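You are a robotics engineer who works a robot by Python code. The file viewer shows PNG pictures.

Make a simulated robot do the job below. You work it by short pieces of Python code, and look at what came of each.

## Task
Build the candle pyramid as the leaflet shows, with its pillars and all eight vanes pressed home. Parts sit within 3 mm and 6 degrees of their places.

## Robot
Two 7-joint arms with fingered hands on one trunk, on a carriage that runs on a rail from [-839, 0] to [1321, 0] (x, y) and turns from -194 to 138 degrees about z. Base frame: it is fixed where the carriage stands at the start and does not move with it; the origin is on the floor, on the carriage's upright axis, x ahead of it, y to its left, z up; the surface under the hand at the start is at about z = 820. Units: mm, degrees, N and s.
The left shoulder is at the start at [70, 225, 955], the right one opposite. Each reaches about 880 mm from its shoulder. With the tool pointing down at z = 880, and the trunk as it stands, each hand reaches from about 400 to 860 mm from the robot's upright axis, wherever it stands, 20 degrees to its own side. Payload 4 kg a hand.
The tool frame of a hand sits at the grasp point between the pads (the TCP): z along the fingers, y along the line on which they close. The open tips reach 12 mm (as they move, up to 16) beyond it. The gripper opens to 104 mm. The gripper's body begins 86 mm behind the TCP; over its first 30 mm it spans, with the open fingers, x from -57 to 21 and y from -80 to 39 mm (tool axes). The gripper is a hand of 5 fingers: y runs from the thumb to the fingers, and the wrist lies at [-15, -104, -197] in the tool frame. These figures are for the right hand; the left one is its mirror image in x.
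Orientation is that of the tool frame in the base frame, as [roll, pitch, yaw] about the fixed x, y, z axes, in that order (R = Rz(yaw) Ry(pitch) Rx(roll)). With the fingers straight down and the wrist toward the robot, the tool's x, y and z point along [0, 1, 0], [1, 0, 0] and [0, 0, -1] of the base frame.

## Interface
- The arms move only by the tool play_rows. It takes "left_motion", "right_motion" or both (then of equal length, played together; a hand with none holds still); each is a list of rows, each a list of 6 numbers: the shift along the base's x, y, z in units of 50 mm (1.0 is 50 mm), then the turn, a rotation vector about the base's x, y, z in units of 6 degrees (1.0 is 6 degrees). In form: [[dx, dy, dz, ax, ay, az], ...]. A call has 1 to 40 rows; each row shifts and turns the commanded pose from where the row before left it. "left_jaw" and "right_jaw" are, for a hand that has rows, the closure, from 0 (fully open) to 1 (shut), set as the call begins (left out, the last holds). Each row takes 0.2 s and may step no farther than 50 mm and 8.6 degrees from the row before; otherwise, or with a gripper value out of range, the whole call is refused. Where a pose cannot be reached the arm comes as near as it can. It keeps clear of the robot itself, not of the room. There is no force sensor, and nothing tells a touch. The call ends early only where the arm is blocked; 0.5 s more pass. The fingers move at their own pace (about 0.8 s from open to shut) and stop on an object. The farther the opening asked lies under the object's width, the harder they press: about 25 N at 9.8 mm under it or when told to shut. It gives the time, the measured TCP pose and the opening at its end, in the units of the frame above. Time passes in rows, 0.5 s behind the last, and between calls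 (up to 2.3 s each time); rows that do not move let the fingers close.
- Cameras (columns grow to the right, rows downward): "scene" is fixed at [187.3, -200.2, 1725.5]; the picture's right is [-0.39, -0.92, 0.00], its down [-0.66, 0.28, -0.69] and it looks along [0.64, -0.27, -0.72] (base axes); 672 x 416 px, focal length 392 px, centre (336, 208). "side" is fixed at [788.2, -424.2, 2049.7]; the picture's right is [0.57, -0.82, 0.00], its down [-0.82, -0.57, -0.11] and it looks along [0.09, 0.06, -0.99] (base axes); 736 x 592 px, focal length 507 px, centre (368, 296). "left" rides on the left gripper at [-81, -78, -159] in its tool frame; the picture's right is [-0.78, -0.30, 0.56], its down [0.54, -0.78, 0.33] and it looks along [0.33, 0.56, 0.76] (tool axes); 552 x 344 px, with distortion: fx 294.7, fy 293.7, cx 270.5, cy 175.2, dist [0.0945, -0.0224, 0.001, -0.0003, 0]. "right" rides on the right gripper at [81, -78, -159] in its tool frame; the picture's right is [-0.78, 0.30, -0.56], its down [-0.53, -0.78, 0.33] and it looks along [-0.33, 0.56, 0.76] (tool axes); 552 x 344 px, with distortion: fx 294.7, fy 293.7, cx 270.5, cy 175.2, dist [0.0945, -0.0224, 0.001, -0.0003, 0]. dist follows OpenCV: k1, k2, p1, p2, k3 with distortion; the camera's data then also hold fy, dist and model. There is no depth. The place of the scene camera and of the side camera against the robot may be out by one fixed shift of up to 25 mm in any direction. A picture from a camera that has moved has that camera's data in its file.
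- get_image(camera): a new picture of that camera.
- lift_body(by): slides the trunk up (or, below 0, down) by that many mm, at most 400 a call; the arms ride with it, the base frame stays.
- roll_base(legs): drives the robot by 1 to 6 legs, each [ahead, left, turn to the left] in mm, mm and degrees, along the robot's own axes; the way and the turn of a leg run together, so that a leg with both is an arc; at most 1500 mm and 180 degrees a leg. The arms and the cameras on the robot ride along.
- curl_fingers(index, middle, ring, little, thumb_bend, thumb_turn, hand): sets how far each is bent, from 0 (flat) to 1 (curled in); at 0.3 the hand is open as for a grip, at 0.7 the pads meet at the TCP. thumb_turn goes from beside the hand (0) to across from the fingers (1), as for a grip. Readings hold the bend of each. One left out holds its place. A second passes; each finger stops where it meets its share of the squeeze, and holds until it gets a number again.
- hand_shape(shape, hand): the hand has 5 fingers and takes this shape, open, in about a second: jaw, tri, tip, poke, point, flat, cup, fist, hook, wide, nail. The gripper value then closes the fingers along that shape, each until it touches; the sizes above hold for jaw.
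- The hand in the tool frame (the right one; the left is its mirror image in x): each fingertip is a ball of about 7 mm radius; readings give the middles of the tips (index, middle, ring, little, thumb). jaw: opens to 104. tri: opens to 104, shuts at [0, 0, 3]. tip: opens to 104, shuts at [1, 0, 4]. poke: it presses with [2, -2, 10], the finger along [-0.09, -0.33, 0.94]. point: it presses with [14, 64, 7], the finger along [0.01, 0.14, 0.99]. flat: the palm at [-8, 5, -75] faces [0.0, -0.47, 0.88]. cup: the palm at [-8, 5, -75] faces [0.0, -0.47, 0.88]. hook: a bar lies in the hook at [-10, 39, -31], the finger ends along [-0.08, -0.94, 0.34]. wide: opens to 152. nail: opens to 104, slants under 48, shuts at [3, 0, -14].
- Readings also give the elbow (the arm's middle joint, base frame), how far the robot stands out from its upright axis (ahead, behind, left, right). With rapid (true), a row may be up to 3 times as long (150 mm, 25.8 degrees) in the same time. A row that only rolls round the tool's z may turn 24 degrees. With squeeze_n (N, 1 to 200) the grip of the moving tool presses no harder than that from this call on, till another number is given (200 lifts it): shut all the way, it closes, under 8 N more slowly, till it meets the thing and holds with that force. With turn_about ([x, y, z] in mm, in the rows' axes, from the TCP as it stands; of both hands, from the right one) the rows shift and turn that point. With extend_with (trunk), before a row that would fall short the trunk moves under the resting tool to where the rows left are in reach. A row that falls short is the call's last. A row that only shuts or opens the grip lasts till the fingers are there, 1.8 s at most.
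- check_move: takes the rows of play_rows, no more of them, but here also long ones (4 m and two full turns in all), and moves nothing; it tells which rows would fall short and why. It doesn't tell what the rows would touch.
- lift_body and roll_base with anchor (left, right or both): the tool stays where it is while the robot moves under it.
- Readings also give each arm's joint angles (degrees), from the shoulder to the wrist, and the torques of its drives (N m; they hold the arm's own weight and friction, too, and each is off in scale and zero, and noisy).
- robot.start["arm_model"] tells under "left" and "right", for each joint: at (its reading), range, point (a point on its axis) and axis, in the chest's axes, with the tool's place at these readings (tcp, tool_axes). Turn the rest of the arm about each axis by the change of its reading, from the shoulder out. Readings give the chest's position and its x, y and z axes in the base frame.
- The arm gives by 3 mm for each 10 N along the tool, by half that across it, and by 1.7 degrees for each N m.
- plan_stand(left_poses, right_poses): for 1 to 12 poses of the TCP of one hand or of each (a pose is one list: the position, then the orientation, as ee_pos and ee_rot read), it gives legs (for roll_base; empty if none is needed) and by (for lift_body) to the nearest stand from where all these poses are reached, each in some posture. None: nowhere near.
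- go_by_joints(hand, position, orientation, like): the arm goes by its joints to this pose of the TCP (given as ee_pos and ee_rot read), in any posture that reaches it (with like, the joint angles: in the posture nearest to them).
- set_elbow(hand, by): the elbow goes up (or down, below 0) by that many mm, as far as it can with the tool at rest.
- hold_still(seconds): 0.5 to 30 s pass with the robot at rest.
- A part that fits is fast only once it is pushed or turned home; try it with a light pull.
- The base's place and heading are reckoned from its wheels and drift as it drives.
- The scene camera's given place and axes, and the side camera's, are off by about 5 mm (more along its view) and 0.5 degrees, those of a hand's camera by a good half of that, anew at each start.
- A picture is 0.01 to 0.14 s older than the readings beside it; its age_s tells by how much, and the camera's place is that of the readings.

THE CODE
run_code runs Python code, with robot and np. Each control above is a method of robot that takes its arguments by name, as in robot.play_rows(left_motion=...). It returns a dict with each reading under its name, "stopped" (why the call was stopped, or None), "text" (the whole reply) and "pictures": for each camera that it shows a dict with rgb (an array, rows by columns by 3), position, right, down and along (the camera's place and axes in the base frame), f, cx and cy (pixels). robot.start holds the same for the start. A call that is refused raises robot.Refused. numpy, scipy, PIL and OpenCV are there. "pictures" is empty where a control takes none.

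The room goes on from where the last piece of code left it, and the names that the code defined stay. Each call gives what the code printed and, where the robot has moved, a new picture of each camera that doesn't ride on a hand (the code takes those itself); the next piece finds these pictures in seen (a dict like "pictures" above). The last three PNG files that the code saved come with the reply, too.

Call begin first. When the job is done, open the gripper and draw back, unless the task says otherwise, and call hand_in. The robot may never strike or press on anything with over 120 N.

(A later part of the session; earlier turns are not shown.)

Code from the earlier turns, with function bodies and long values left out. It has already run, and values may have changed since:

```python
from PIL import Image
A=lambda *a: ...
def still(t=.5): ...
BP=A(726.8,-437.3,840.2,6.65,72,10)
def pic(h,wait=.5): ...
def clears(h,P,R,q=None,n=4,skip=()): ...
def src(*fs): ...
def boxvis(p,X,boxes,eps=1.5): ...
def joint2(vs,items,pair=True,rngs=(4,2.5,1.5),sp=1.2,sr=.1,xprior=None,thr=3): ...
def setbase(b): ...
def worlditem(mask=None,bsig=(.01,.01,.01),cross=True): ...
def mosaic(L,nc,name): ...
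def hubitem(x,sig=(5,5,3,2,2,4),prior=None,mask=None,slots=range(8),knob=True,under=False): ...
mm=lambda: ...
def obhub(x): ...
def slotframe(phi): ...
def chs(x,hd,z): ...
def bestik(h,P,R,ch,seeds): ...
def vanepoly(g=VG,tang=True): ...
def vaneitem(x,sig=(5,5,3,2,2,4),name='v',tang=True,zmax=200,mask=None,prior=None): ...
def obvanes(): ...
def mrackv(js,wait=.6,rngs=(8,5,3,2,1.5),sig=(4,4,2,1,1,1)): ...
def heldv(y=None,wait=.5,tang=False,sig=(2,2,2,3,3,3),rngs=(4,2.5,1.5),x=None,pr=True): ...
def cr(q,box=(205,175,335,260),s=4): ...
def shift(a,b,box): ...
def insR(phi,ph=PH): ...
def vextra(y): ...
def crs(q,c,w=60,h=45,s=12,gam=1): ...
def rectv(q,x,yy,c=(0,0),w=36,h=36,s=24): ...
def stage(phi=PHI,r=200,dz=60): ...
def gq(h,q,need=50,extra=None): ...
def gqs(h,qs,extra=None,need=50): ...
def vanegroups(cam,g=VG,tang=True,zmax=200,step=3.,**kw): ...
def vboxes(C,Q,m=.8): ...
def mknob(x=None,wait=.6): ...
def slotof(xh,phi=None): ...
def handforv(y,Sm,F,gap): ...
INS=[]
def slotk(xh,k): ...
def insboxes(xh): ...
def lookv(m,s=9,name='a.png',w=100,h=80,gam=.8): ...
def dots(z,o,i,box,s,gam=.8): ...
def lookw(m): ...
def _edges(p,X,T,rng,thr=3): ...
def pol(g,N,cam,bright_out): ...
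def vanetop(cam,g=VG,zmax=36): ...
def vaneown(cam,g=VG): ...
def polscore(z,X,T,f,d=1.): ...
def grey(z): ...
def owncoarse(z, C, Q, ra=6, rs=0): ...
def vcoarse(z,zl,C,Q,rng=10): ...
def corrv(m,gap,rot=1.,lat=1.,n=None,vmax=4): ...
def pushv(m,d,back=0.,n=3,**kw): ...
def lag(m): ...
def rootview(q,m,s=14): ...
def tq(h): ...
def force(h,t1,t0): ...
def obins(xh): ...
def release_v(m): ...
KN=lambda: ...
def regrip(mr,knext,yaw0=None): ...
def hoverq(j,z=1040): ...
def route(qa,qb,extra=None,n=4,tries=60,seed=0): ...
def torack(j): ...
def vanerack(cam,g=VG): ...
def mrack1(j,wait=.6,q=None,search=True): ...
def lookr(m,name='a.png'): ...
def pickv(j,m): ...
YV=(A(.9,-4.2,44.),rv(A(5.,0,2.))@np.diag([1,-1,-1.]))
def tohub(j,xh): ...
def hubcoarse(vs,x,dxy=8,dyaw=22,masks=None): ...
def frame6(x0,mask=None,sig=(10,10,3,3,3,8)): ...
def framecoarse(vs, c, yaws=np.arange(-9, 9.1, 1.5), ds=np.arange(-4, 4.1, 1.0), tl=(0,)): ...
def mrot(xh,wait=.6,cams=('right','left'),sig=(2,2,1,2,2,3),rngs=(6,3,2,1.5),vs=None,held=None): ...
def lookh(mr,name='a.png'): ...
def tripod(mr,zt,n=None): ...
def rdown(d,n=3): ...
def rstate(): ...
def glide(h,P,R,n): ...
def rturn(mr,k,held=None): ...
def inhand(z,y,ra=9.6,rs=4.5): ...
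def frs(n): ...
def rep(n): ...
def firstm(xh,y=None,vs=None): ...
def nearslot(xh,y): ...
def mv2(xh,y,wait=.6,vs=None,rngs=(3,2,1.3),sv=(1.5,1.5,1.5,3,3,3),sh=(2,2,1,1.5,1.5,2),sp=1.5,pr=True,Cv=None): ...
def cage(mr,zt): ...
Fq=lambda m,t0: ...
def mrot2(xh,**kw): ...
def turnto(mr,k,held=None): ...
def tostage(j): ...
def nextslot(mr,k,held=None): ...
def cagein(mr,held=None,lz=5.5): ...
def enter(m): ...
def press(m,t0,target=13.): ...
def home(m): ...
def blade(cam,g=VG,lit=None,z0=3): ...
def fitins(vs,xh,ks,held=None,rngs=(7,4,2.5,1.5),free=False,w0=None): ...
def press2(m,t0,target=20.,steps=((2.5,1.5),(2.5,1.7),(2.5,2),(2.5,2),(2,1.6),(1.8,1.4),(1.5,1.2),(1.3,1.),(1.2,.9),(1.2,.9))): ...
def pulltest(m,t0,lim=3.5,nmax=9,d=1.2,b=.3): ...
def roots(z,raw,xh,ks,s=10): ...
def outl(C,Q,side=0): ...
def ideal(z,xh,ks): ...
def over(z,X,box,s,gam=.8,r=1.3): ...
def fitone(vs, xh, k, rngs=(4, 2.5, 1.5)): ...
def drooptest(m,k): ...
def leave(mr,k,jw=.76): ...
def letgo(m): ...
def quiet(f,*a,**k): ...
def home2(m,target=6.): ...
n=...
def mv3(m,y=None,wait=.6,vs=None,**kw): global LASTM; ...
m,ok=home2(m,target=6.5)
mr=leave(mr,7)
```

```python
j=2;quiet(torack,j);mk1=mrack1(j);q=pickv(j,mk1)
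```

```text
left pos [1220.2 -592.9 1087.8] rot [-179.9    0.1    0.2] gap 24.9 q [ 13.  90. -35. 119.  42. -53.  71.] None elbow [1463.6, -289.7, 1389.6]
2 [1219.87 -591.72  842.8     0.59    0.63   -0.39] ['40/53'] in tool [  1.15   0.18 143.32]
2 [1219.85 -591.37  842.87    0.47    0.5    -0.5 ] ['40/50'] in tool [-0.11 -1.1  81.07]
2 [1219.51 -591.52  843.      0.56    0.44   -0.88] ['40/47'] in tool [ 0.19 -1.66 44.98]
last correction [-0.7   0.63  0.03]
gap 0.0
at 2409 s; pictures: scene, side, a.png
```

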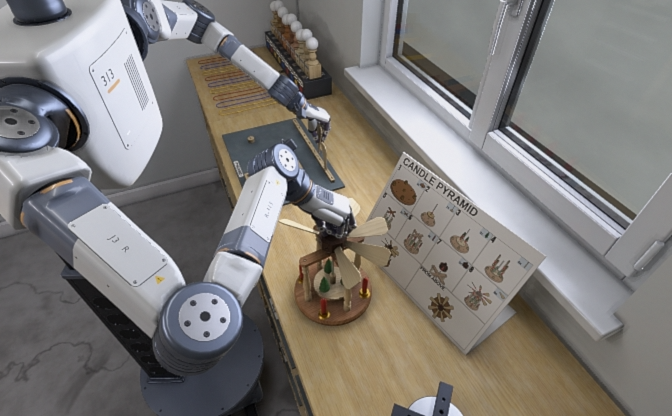

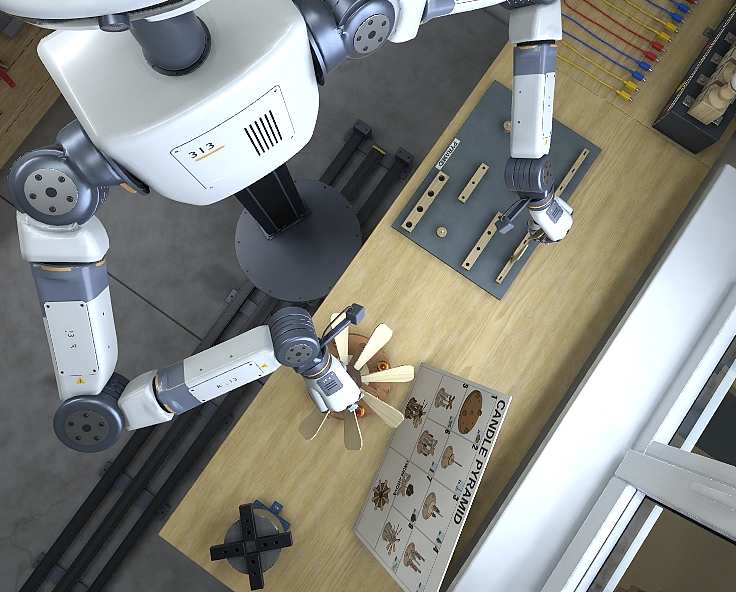

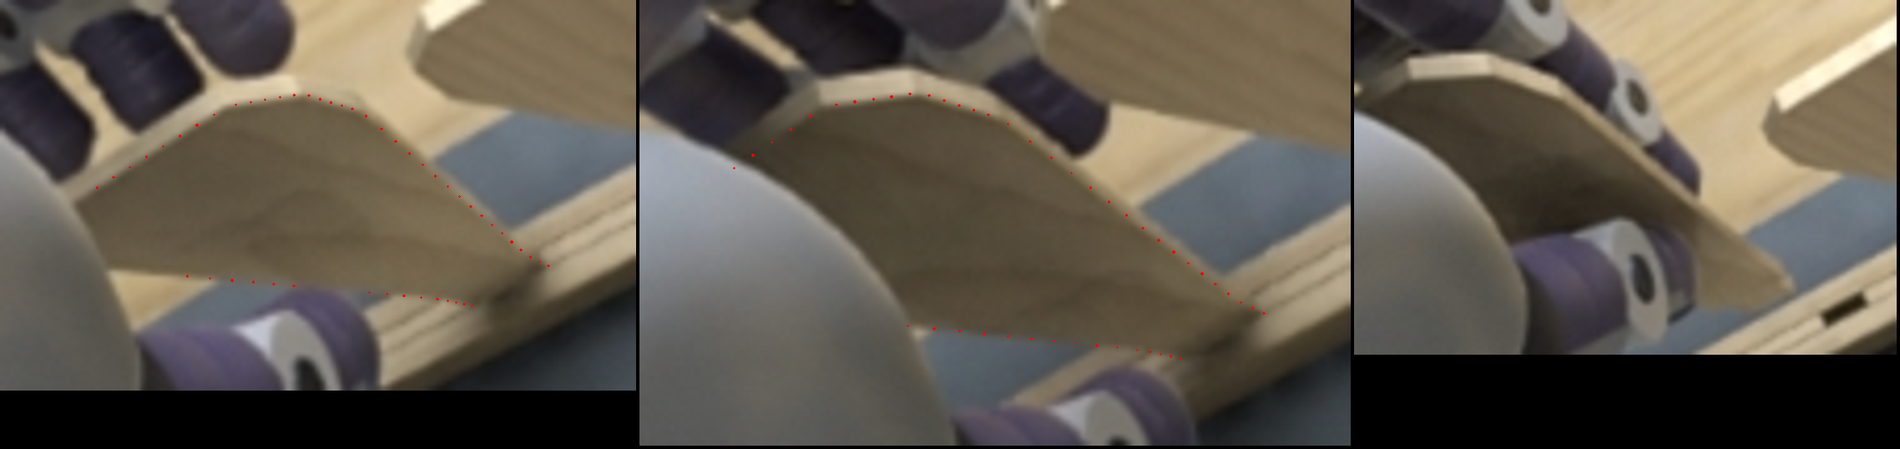

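```python
print(BP);b=BP.copy();b[:2]+=A(2.2,.4);setbase(b);print(BP);mr.x[:2]+=A(2.2,.4);PHI=42
y,im=quiet(tostage,j);mr=mrot2(mr.x,held=y);mr=nextslot(mr,0,y);lookh(mr)
```

```text
[ 711.72 -429.79  840.2     6.32   72.     10.  ]
[ 713.92 -429.39  840.2     6.32   72.     10.  ]
in hand [ 2.2 -2.4 42.7] [2.4 1.2 3.1] {'l0v': '51/56'}
hub [ 715.7 -429.9 1046.7    0.4    0.5 -272.6] top in tool [ 2.  -0.9 12.6] ['33/66', '69/105', '81/116', '65/133'] D [[-1.6, -0.5, 1.2], [-0.8, 2.6, -1.2]] yaw 6.3
hub [ 714.5 -431.4 1046.8    3.1    2.4 -272.9] top in tool [-0.8  2.5 16.1] ['49/94', '82/113', '108/184', '70/131'] D [[-1.3, -1.0, 0.5], [0.7, 3.7, -0.1]] yaw 6.2
hub [ 713.7 -429.9 1046.6   -1.6   -0.1 -273.4] top in tool [-0.6 -1.2 11.1] ['40/89', '68/87', '97/172', '64/133'] D [[-1.5, 0.4, -0.3], [-0.9, 2.7, -1.8]] yaw 6.3
turn -44.64466926202232
hub [ 712.  -433.8 1046.3   -0.5    0.1 -314.5] top in tool [-2.5  4.1 11.9] ['13/87', '73/109', '69/148', '58/131'] D [[0.5, -2.1, 1.4], [-3.1, -4.6, -1.2]] yaw 6.5
[[43.85  2.    3.    3.  ]
 [42.98  2.    2.    6.  ]
 [42.87  2.    3.    6.  ]]
hub [ 715.2 -428.3 1046.5   -1.     0.9 -312.3] top in tool [-1.2 -2.3 11.2] ['49/99', '105/133', '79/122', '63/131'] D [[0.1, -2.0, 1.0], [-2.0, -1.1, -1.3]] yaw 6.5
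slot az -312.3 right pos [ 715.2 -427.7 1057.2] rot [179.7  -0.2 -22. ] gap 32.1 q [ 58.  35. -81. 118.  25. -86.  80.] lag [ 0.96 -3.    3.2 ]
turn -5.710528532621993
hub [ 714.2 -427.9 1046.5   -0.3    0.6 -318. ] top in tool [-0.9 -1.6 11.1] ['49/98', '98/133', '89/132', '81/130'] D [[-0.3, -1.9, 0.5], [-1.6, -0.5, -0.7]] yaw 6.5
slot az -318.0 right pos [ 715.2 -427.  1057.3] rot [-180.     0.1  -27.7] gap 32.5 q [ 57.  34. -80. 118.  24. -91.  85.] lag [ 2.09 -3.31  3.3 ]
at 2437 s; pictures: scene, side, a.png
```

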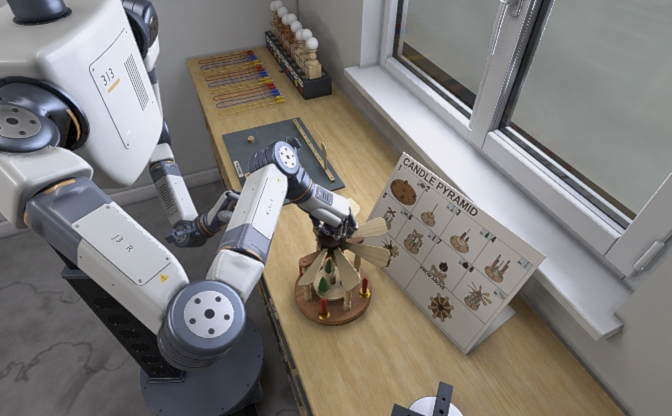

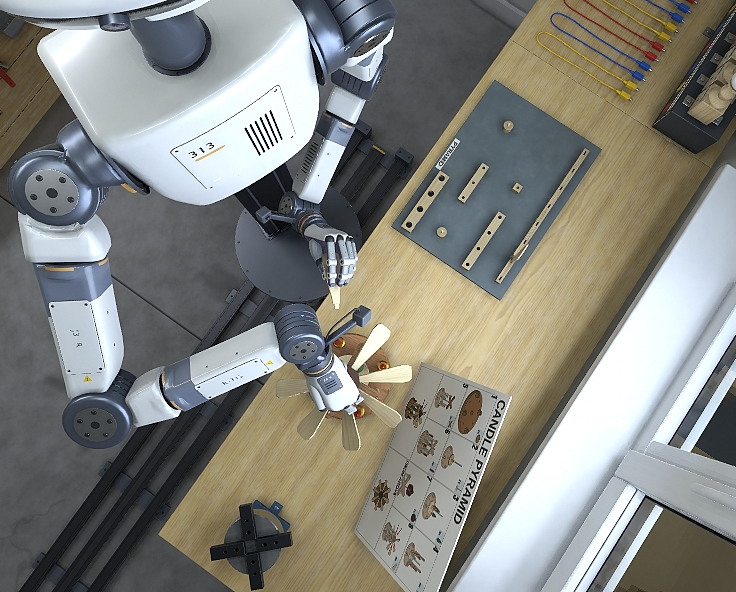

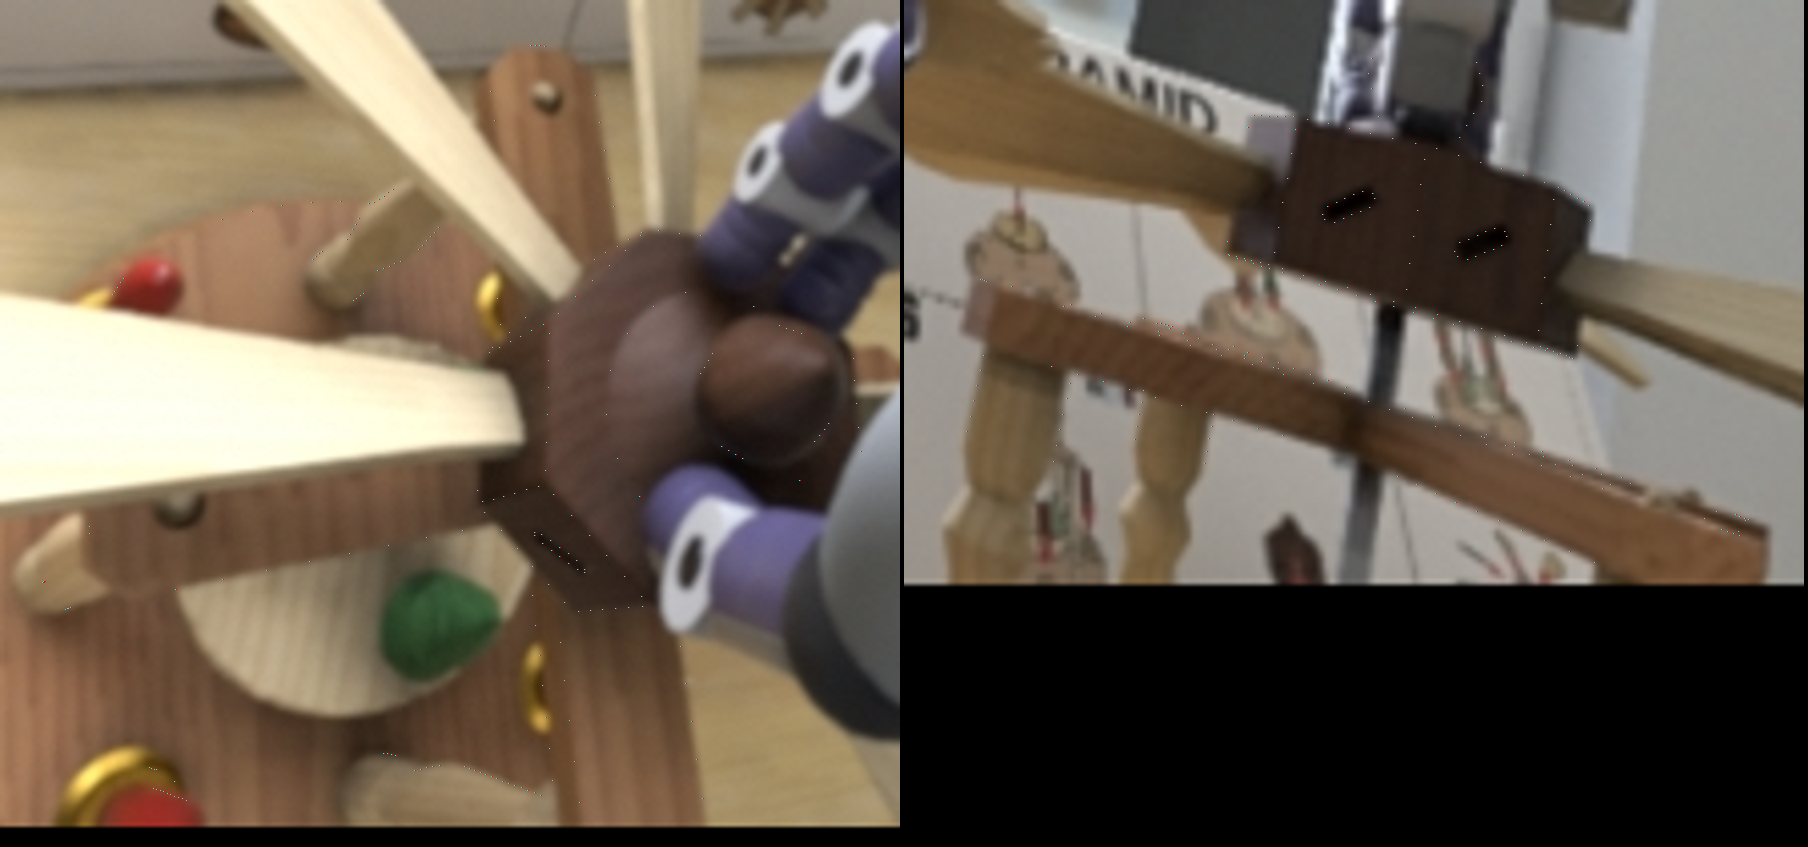

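```python
def firstm(xh,y=None,vs=None):
    global LASTM
    y=YV if y is None else y
    if vs is None: still(.6);vs=[pic(c,0) for c in('right','left')]
    T=vs[1]['T'];C,Q=T[0]+T[1]@y[0],T[1]@y[1]
    C,Q,o1=owncoarse(vs[1],C,Q,4.8,3)
    H=hubitem(xh,(2,2,1,2,2,3),slots=[k for k in range(8) if k not in INS],mask=lambda z,X,s:boxvis(z,X,vboxes(C,Q,2.5)+insboxes(s['h']),.1));H.occ=[]
    v2,o=joint2(vs,[H],rngs=(6,3,2,1.5),sp=1.5,sr=.15,thr=2);T2=v2[1]['T'];W=T2[1]@T[1].T;C,Q=T2[0]+W@(C-T[0]),W@Q
    C,o2=vcoarse(v2[0],v2[1],C,Q,8);print('search',o1,o2)
    n=mv2(o['h'],None,vs=v2,Cv=(C,Q),rngs=(4,2.5,1.5),pr=False);n.raw=vs;rep(n);f=frs(n);LASTM=n
    if min(f[:2])<.38 or f[2]<.45 or f[3]<.7: lookv(n);raise RuntimeError('poor fit')
    return n
mr=cagein(mr,y);m=nearslot(mr.x,y);lookv(m)
```

```text
gap 19.3 [  7.1  12.2   3.3  -8.7  14.9   1.9   1.5 -14.9   1.8]
lag 6.09773305318231
hub [ 713.8 -428.6 1046.4    0.9   -2.3 -316.7] top in tool [-0.4 -1.  13.2] ['50/92', '95/136', '81/134', '71/130'] D [[-0.5, -1.1, 1.0], [-1.6, -0.5, -0.8]] yaw 6.4
lag [ 1.79 -4.11  6.  ]
left pos [ 825.  -322.8 1039.4] rot [ 89.1  37.2 -46.7] gap 0.0 q [-13.  11. -57.  87.  46.  75. -13.] (np.float64(69.2), 'w7_4')
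final clearances [(9.6, 'xa'), (17.1, 'w7_4'), (19.4, 'PP0')]
search [36.25  2.4   0.6  -2.25  0.75] [31.72  0.    1.  ]
2444.5 e [ 0.23 -0.34 15.14] rot [-1.9 -1.5  0.6] | hub [ 715.3 -427.2 1046.5    1.7   -2.6 -316.8] y [ 1.8 -4.2 43.5] [5.2 0.5 2.2] ['58/94', '78/96', '29/40', '50/56']
at 2444 s; pictures: scene, side, a.png
```

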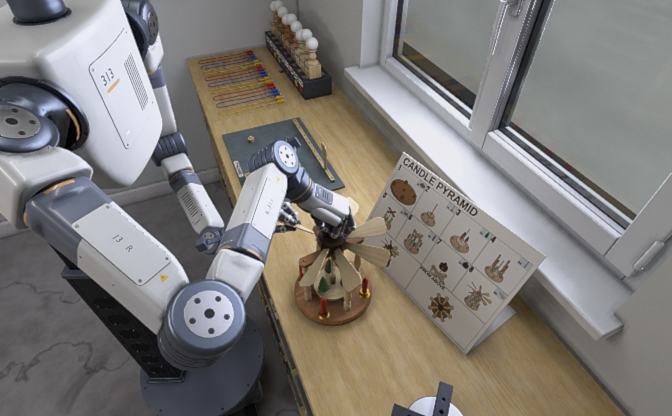

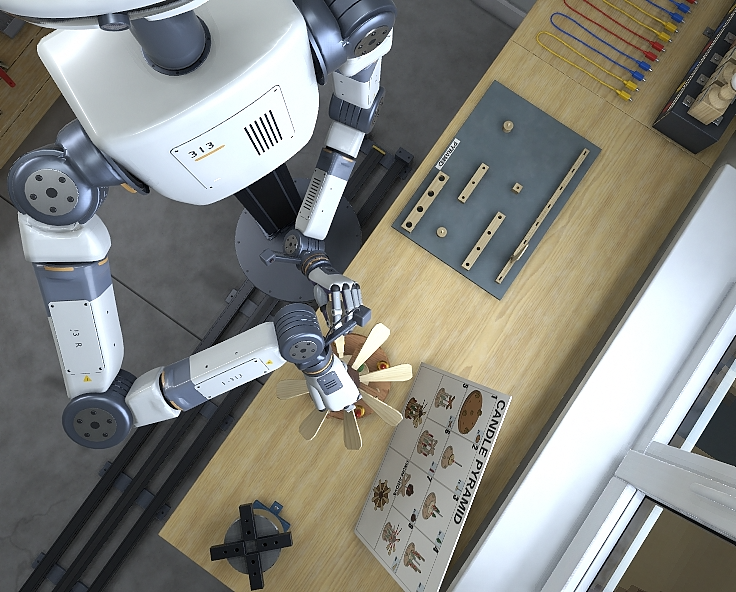

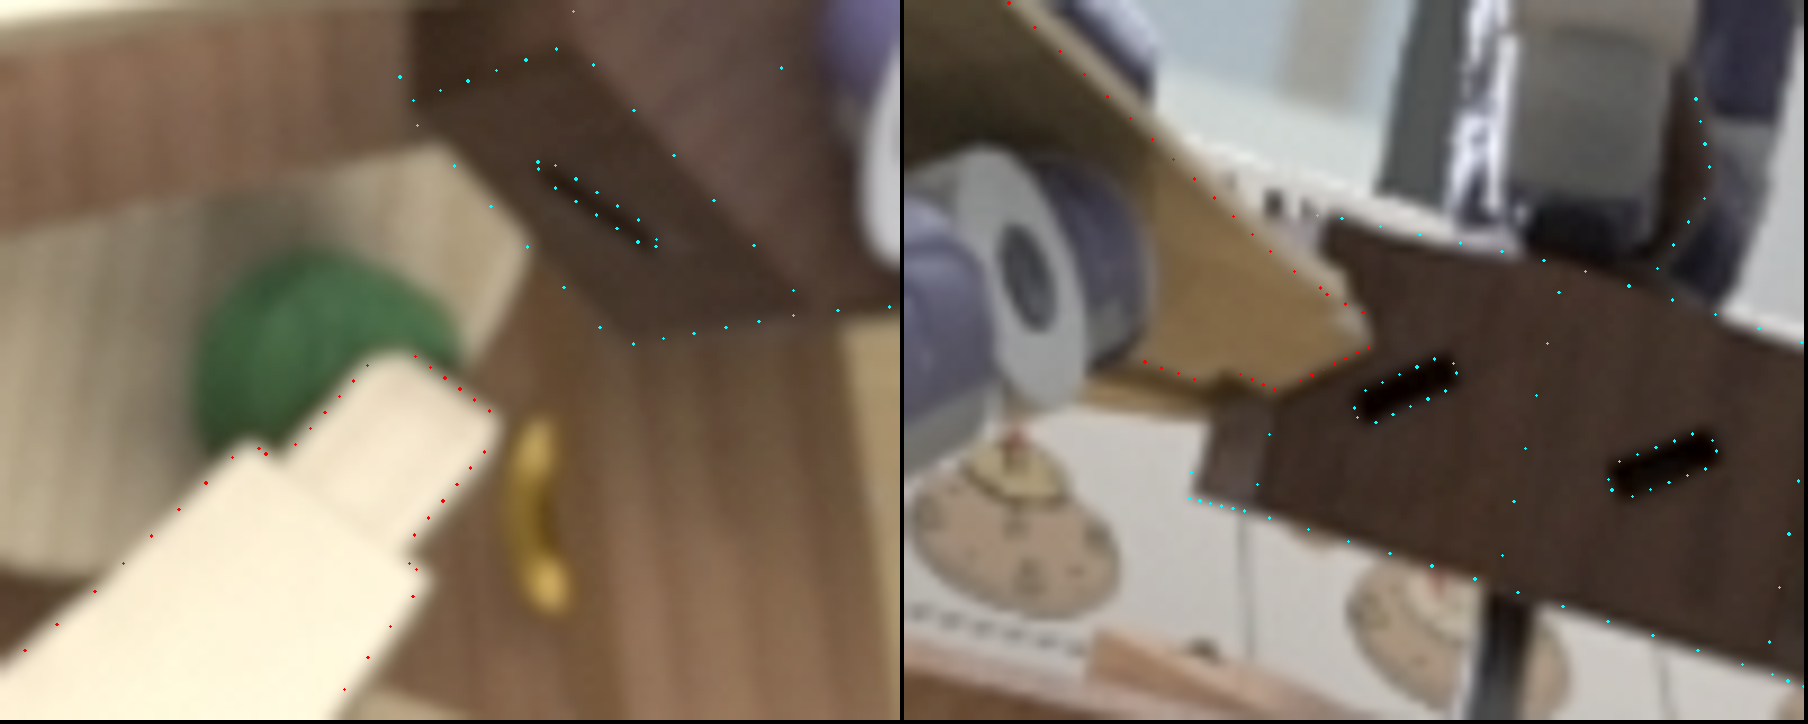

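```python
m,ok=enter(m);print(ok);lookv(m)
```

```text
2446.3 e [ 0.75 -0.93  6.38] rot [0.1 0.  0.1] | hub [ 715.  -427.1 1046.     2.2   -2.7 -317.2] y [ 2.1 -4.1 44.1] [5.4 0.5 1.9] ['58/82', '58/110', '34/48', '48/56']
2447.9 e [-2.07  0.64  2.6 ] rot [-0.6  2.4 -0.2] | hub [ 714.2 -426.6 1046.4    1.7   -2.1 -316.9] y [ 4.2 -3.9 43.8] [5.2 2.6 2.2] ['49/82', '66/107', '40/50', '45/56']
2449.3 e [-0.    0.08  1.61] rot [-0.3  0.5 -0.1] | hub [ 715.  -427.1 1046.8    1.6   -2.1 -317.2] y [ 4.3 -3.5 44.9] [5.5 1.9 2.2] ['42/74', '74/105', '38/51', '41/56']
2450.8 e [-0.05 -0.29 -5.88] rot [-1.4 -0.6  0.5] | hub [ 715.  -427.1 1046.5    1.4   -2.2 -316.6] y [ 3.9 -4.3 46. ] [6.3 1.1 1.8] ['42/74', '70/102', '29/40', '40/45']
    lagL [ 0.57  0.77 -0.26] lagR [-0.1   7.42 -1.19] hub [ 715.02 -427.06]
True
at 2451 s; pictures: scene, side, a.png
```

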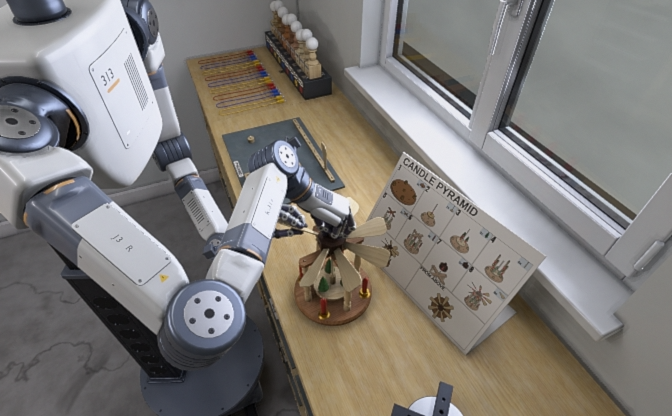

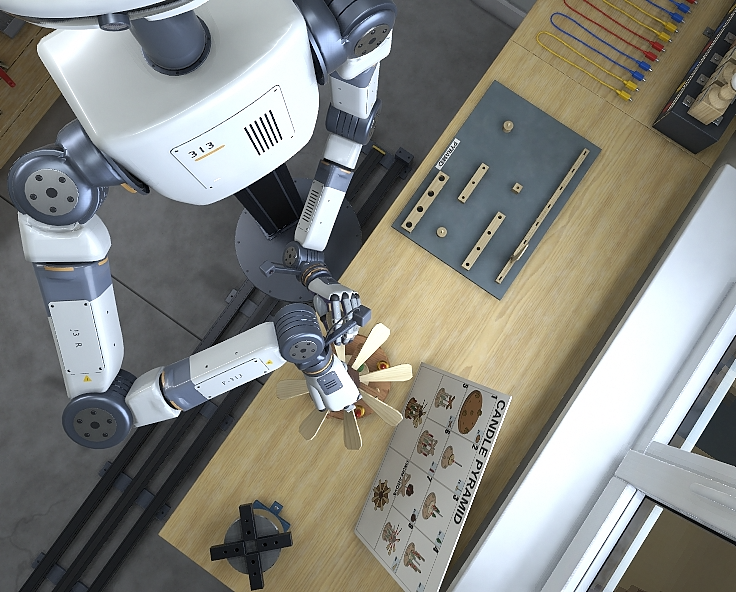

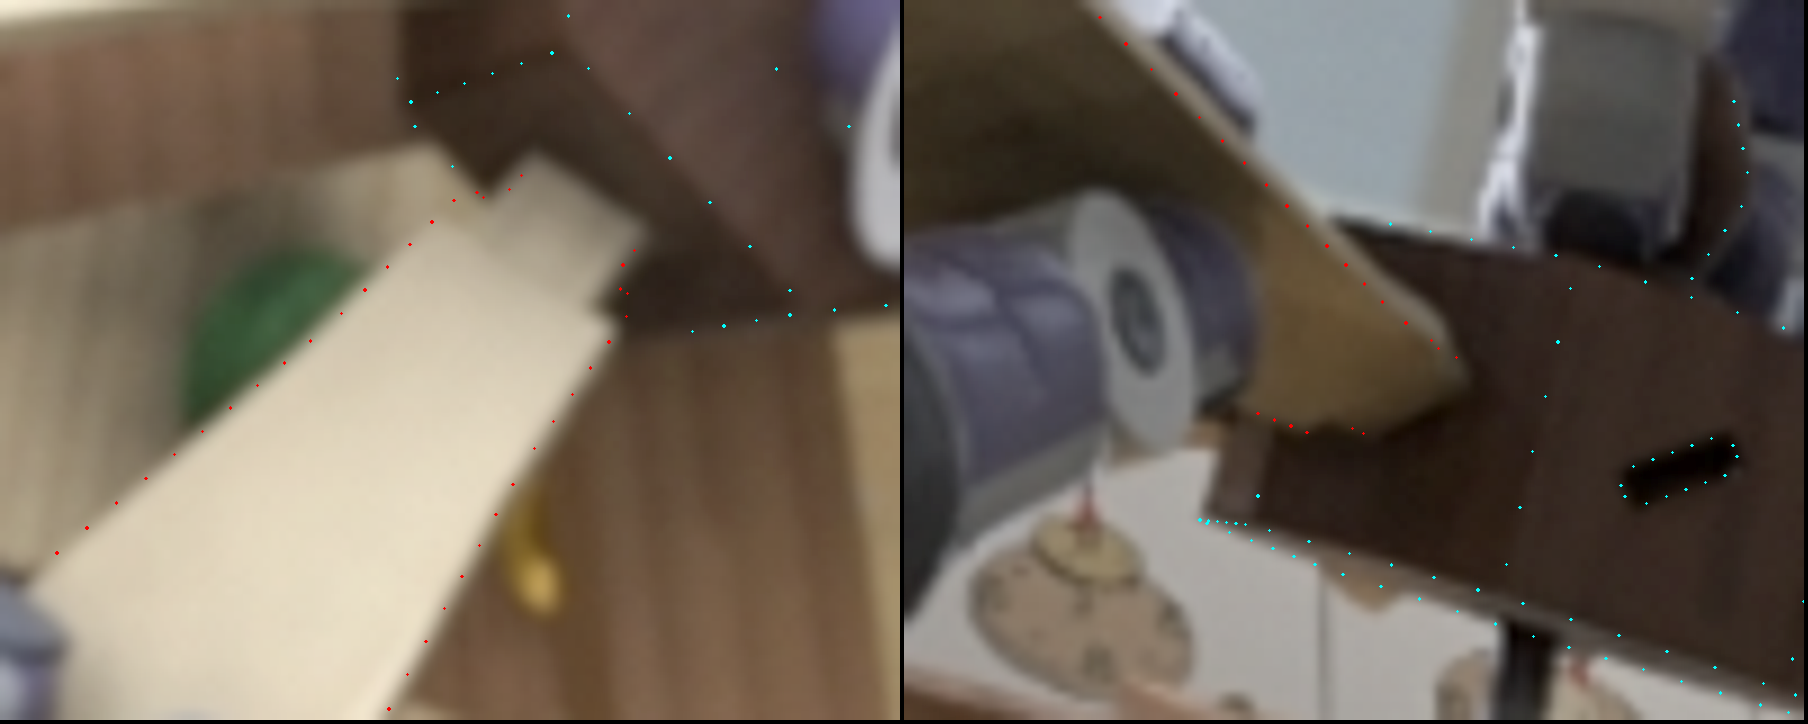

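```python
corrv(m,-10,rot=.5,lat=0,n=3);m=mv3(m);Image.fromarray(rootview(m.raw[0],m,10)).save('c.png')
m,ok=home2(m,target=6.5)
if ok: mr,o=letgo(m)
```

```text
searched [29.19 -1.2  -1.2   1.5  -1.5 ] [28.62  0.5  -1.  ]
2452.4 e [ 0.68 -0.15 -7.31] rot [ 1.  -0.7 -1. ] | hub [ 715.4 -428.3 1046.4    1.6   -2.2 -316.5] y [ 3.5 -3.8 44.8] [4.7 1.  3.1] ['37/72', '83/101', '20/38', '39/43']
2455.4 e [  0.42   0.65 -12.95] rot [ 1.1 -1.1 -1.2] | hub [ 715.  -427.5 1046.1    2.5   -2.5 -316.6] y [ 2.9 -4.2 44.8] [5.  0.6 2.9] ['43/74', '58/100', '31/31', '36/41']
    F [-1.26 -0.98 -3.6 ] [-1.   -1.34  0.74]
2457.4 e [  0.27   0.39 -12.69] rot [ 0.2 -0.6 -0.2] | hub [ 714.3 -427.1 1045.8    2.6   -2.7 -316.6] y [ 3.  -4.5 44.4] [5.3 0.8 3.1] ['44/73', '46/97', '31/31', '34/41']
    F [ 0.15 -0.52 -4.89] [-0.9  -1.47  3.28]
2459.0 e [  0.19   0.39 -12.81] rot [ 0.1 -0.8 -0.2] | hub [ 713.1 -427.8 1045.9    2.9   -2.4 -315.5] y [ 3.4 -4.1 44. ] [4.8 1.6 2.8] ['44/74', '40/73', '29/30', '35/40']
    F [-0.3  -0.61 -8.33] [-1.42 -1.01  5.5 ]
2461.0 e [  0.32   0.41 -12.76] rot [ 0.1 -0.6 -0.1] | hub [ 714.1 -427.8 1045.8    2.6   -2.4 -316.3] y [ 3.  -4.2 44.5] [5.1 0.9 2.9] ['44/72', '44/74', '30/31', '39/41']
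    eased F [ 0.13 -0.68 -3.93] [-1.2  -0.83  2.48] lagL [ 0.   -1.17 -0.02] lagR [-0.26  6.78 -2.96] hub [ 714.07 -427.78]
gap 13.7
hub [ 713.4 -428.4 1046.2    0.8   -3.2 -316.6] top in tool [-0.8 -1.7 13.5] ['36/72', '54/66', '51/89', '88/107'] D [[-0.9, -1.7, -0.4], [-1.0, 0.4, -1.1]] yaw 6.4
droop [(41.9, 1, 0), (38.1, 0, -1), (38.0, 2, 1)]
at 2463 s; pictures: scene, side, c.png, b.png, a.png
```

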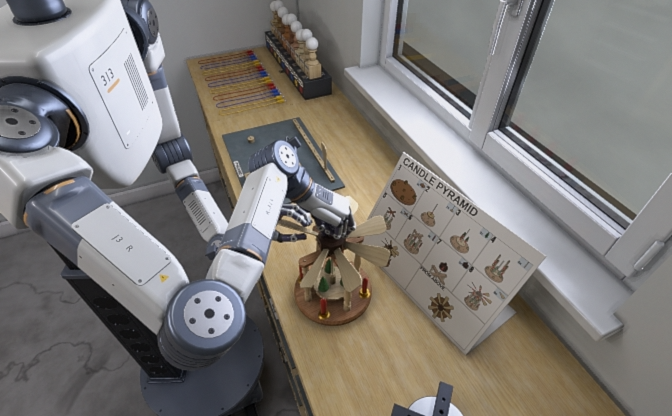

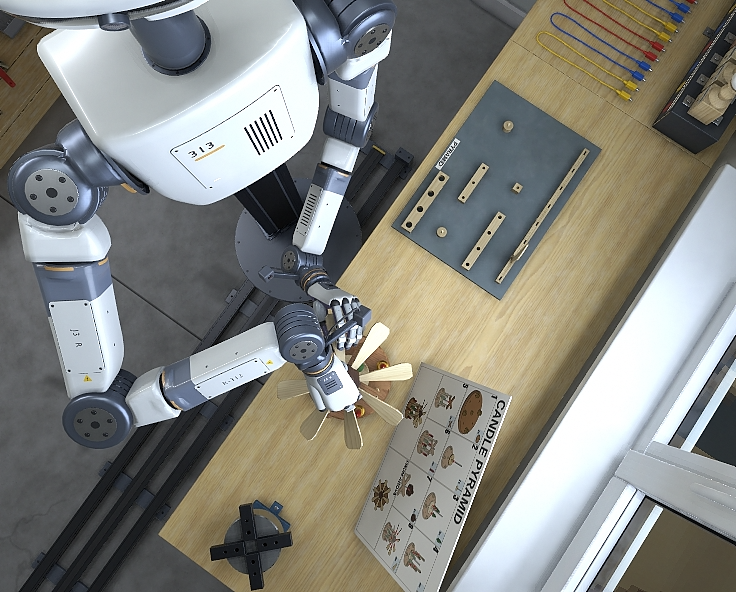

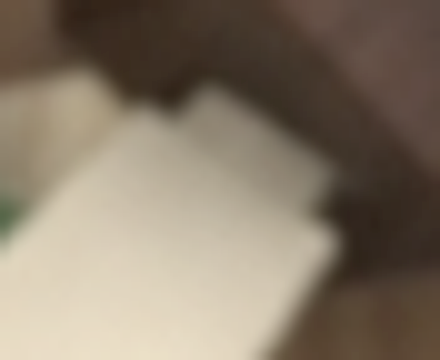

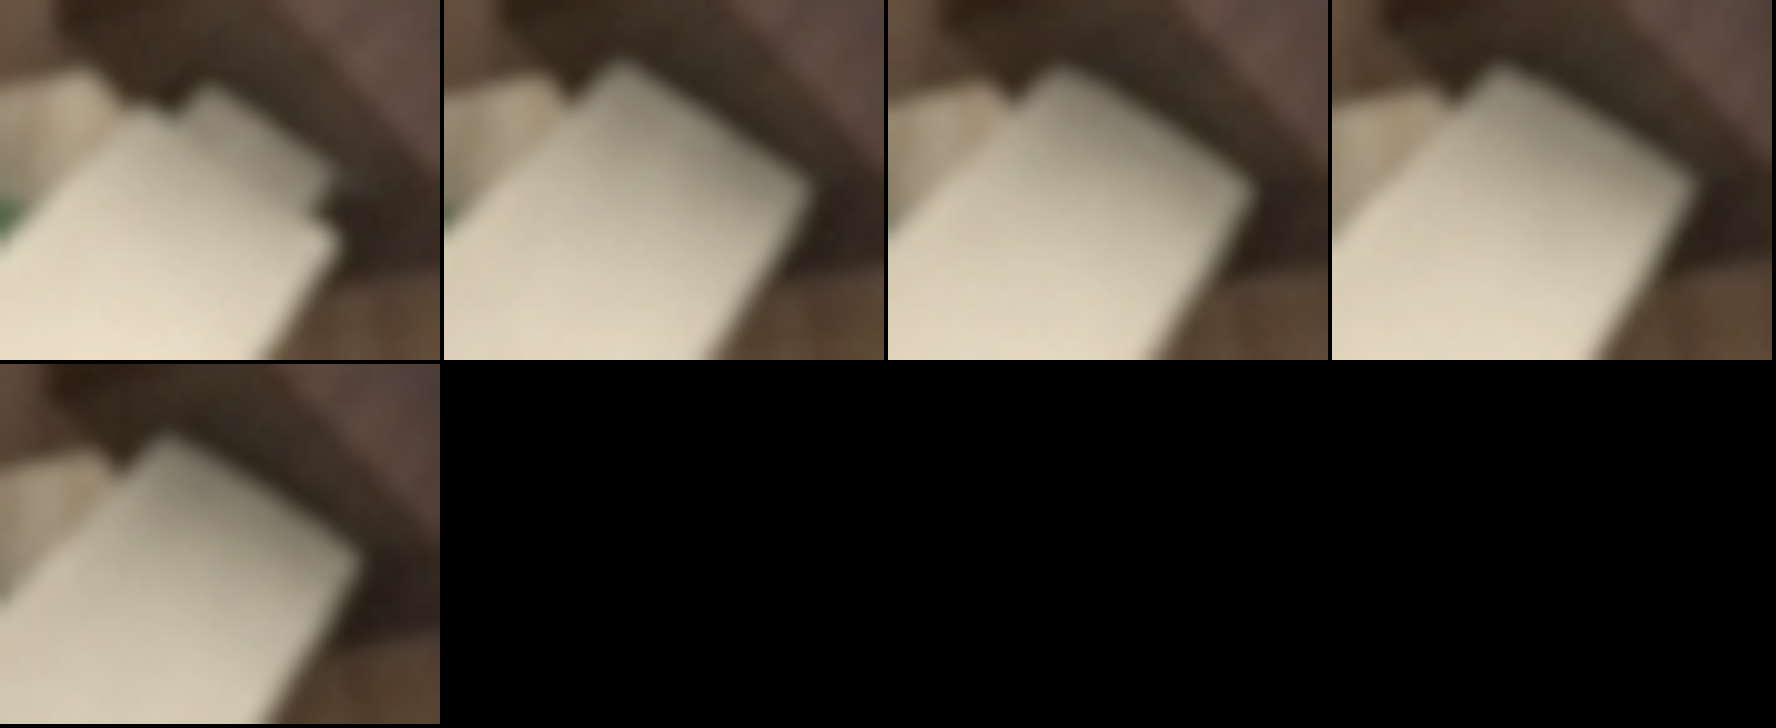

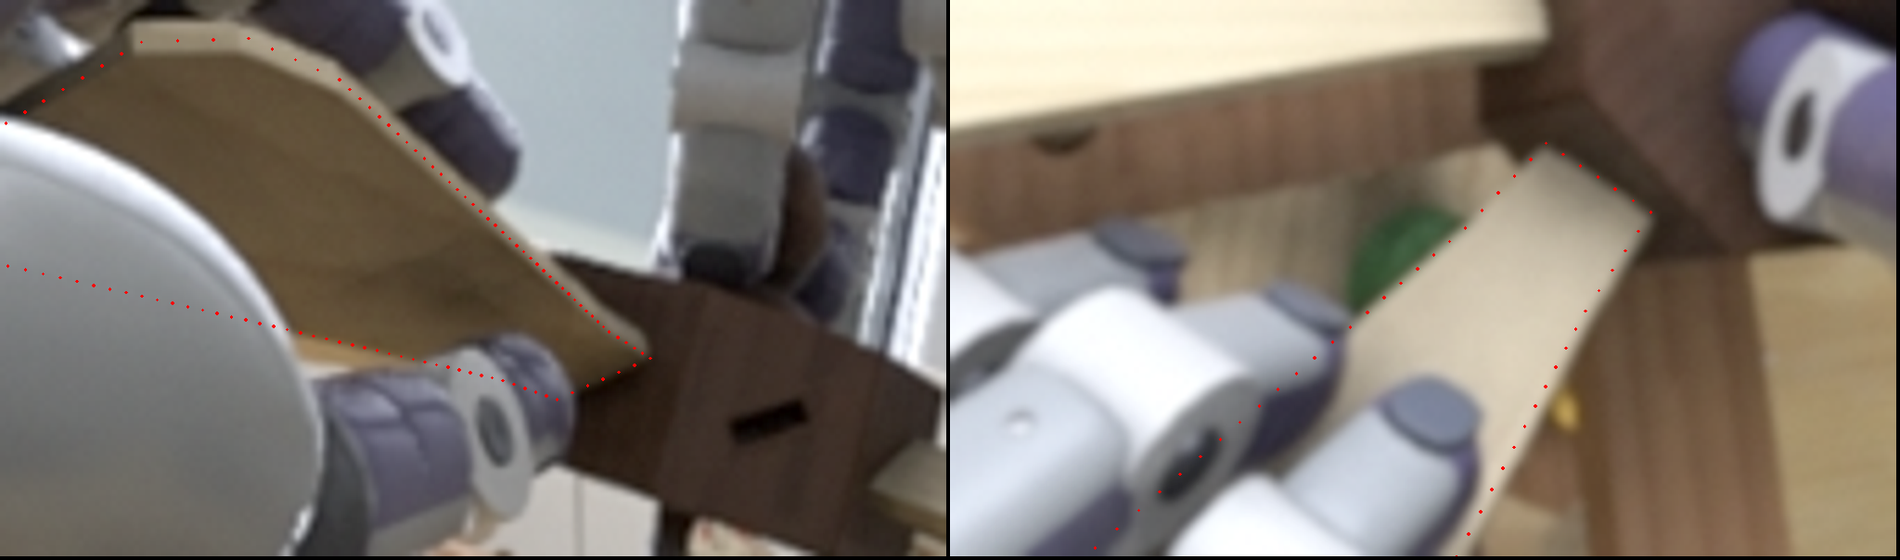

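```python
mr=leave(mr,0)
x=mr.x.copy();x[5]=PHI-45-360;x[3:5]=0;obins(x);Sm,F,k=slotof(x);print(k)
for g in (70,18,-10.3):
    P,R=handforv(YV,Sm,F,g);print(g,clears('left',P,R,n=6))
obins(mr.x)
```

```text
gap 22.8
off-centre [-3.01 -0.22  2.54]
hub [ 713.3 -428.5 1046.3    0.6   -3.8 -316.1] top in tool [-0.9 -1.7 13.7] ['36/75', '60/79', '73/101', '104/128'] D [[-1.1, -1.9, -0.1], [-0.7, -0.5, -0.2]] yaw 6.4
7 droop [(46.0, 0, 0), (43.1, -1, 1), (41.4, -1, 0)]
0 droop [(35.9, 1, -1), (33.8, -1, -2), (33.7, 0, -2)]
1
70 [(59.3, 'w0_4'), (70.6, 'w2_4'), (75.4, 'w0_3'), (77.4, 'xa'), (78.5, 'w2_3'), (87.0, 'P0')]
18 [(23.7, 'w0_4'), (27.4, 'w0_3'), (33.2, 'xa'), (35.5, 'w2_4'), (36.6, 'w0_2'), (38.3, 'w2_3')]
-10.3 [(8.1, 'w0_3'), (8.3, 'w0_4'), (10.3, 'w0_2'), (16.3, 'xa'), (19.1, 'w0_1'), (21.6, 'w2_2')]
at 2469 s; pictures: scene, side, a.png
```

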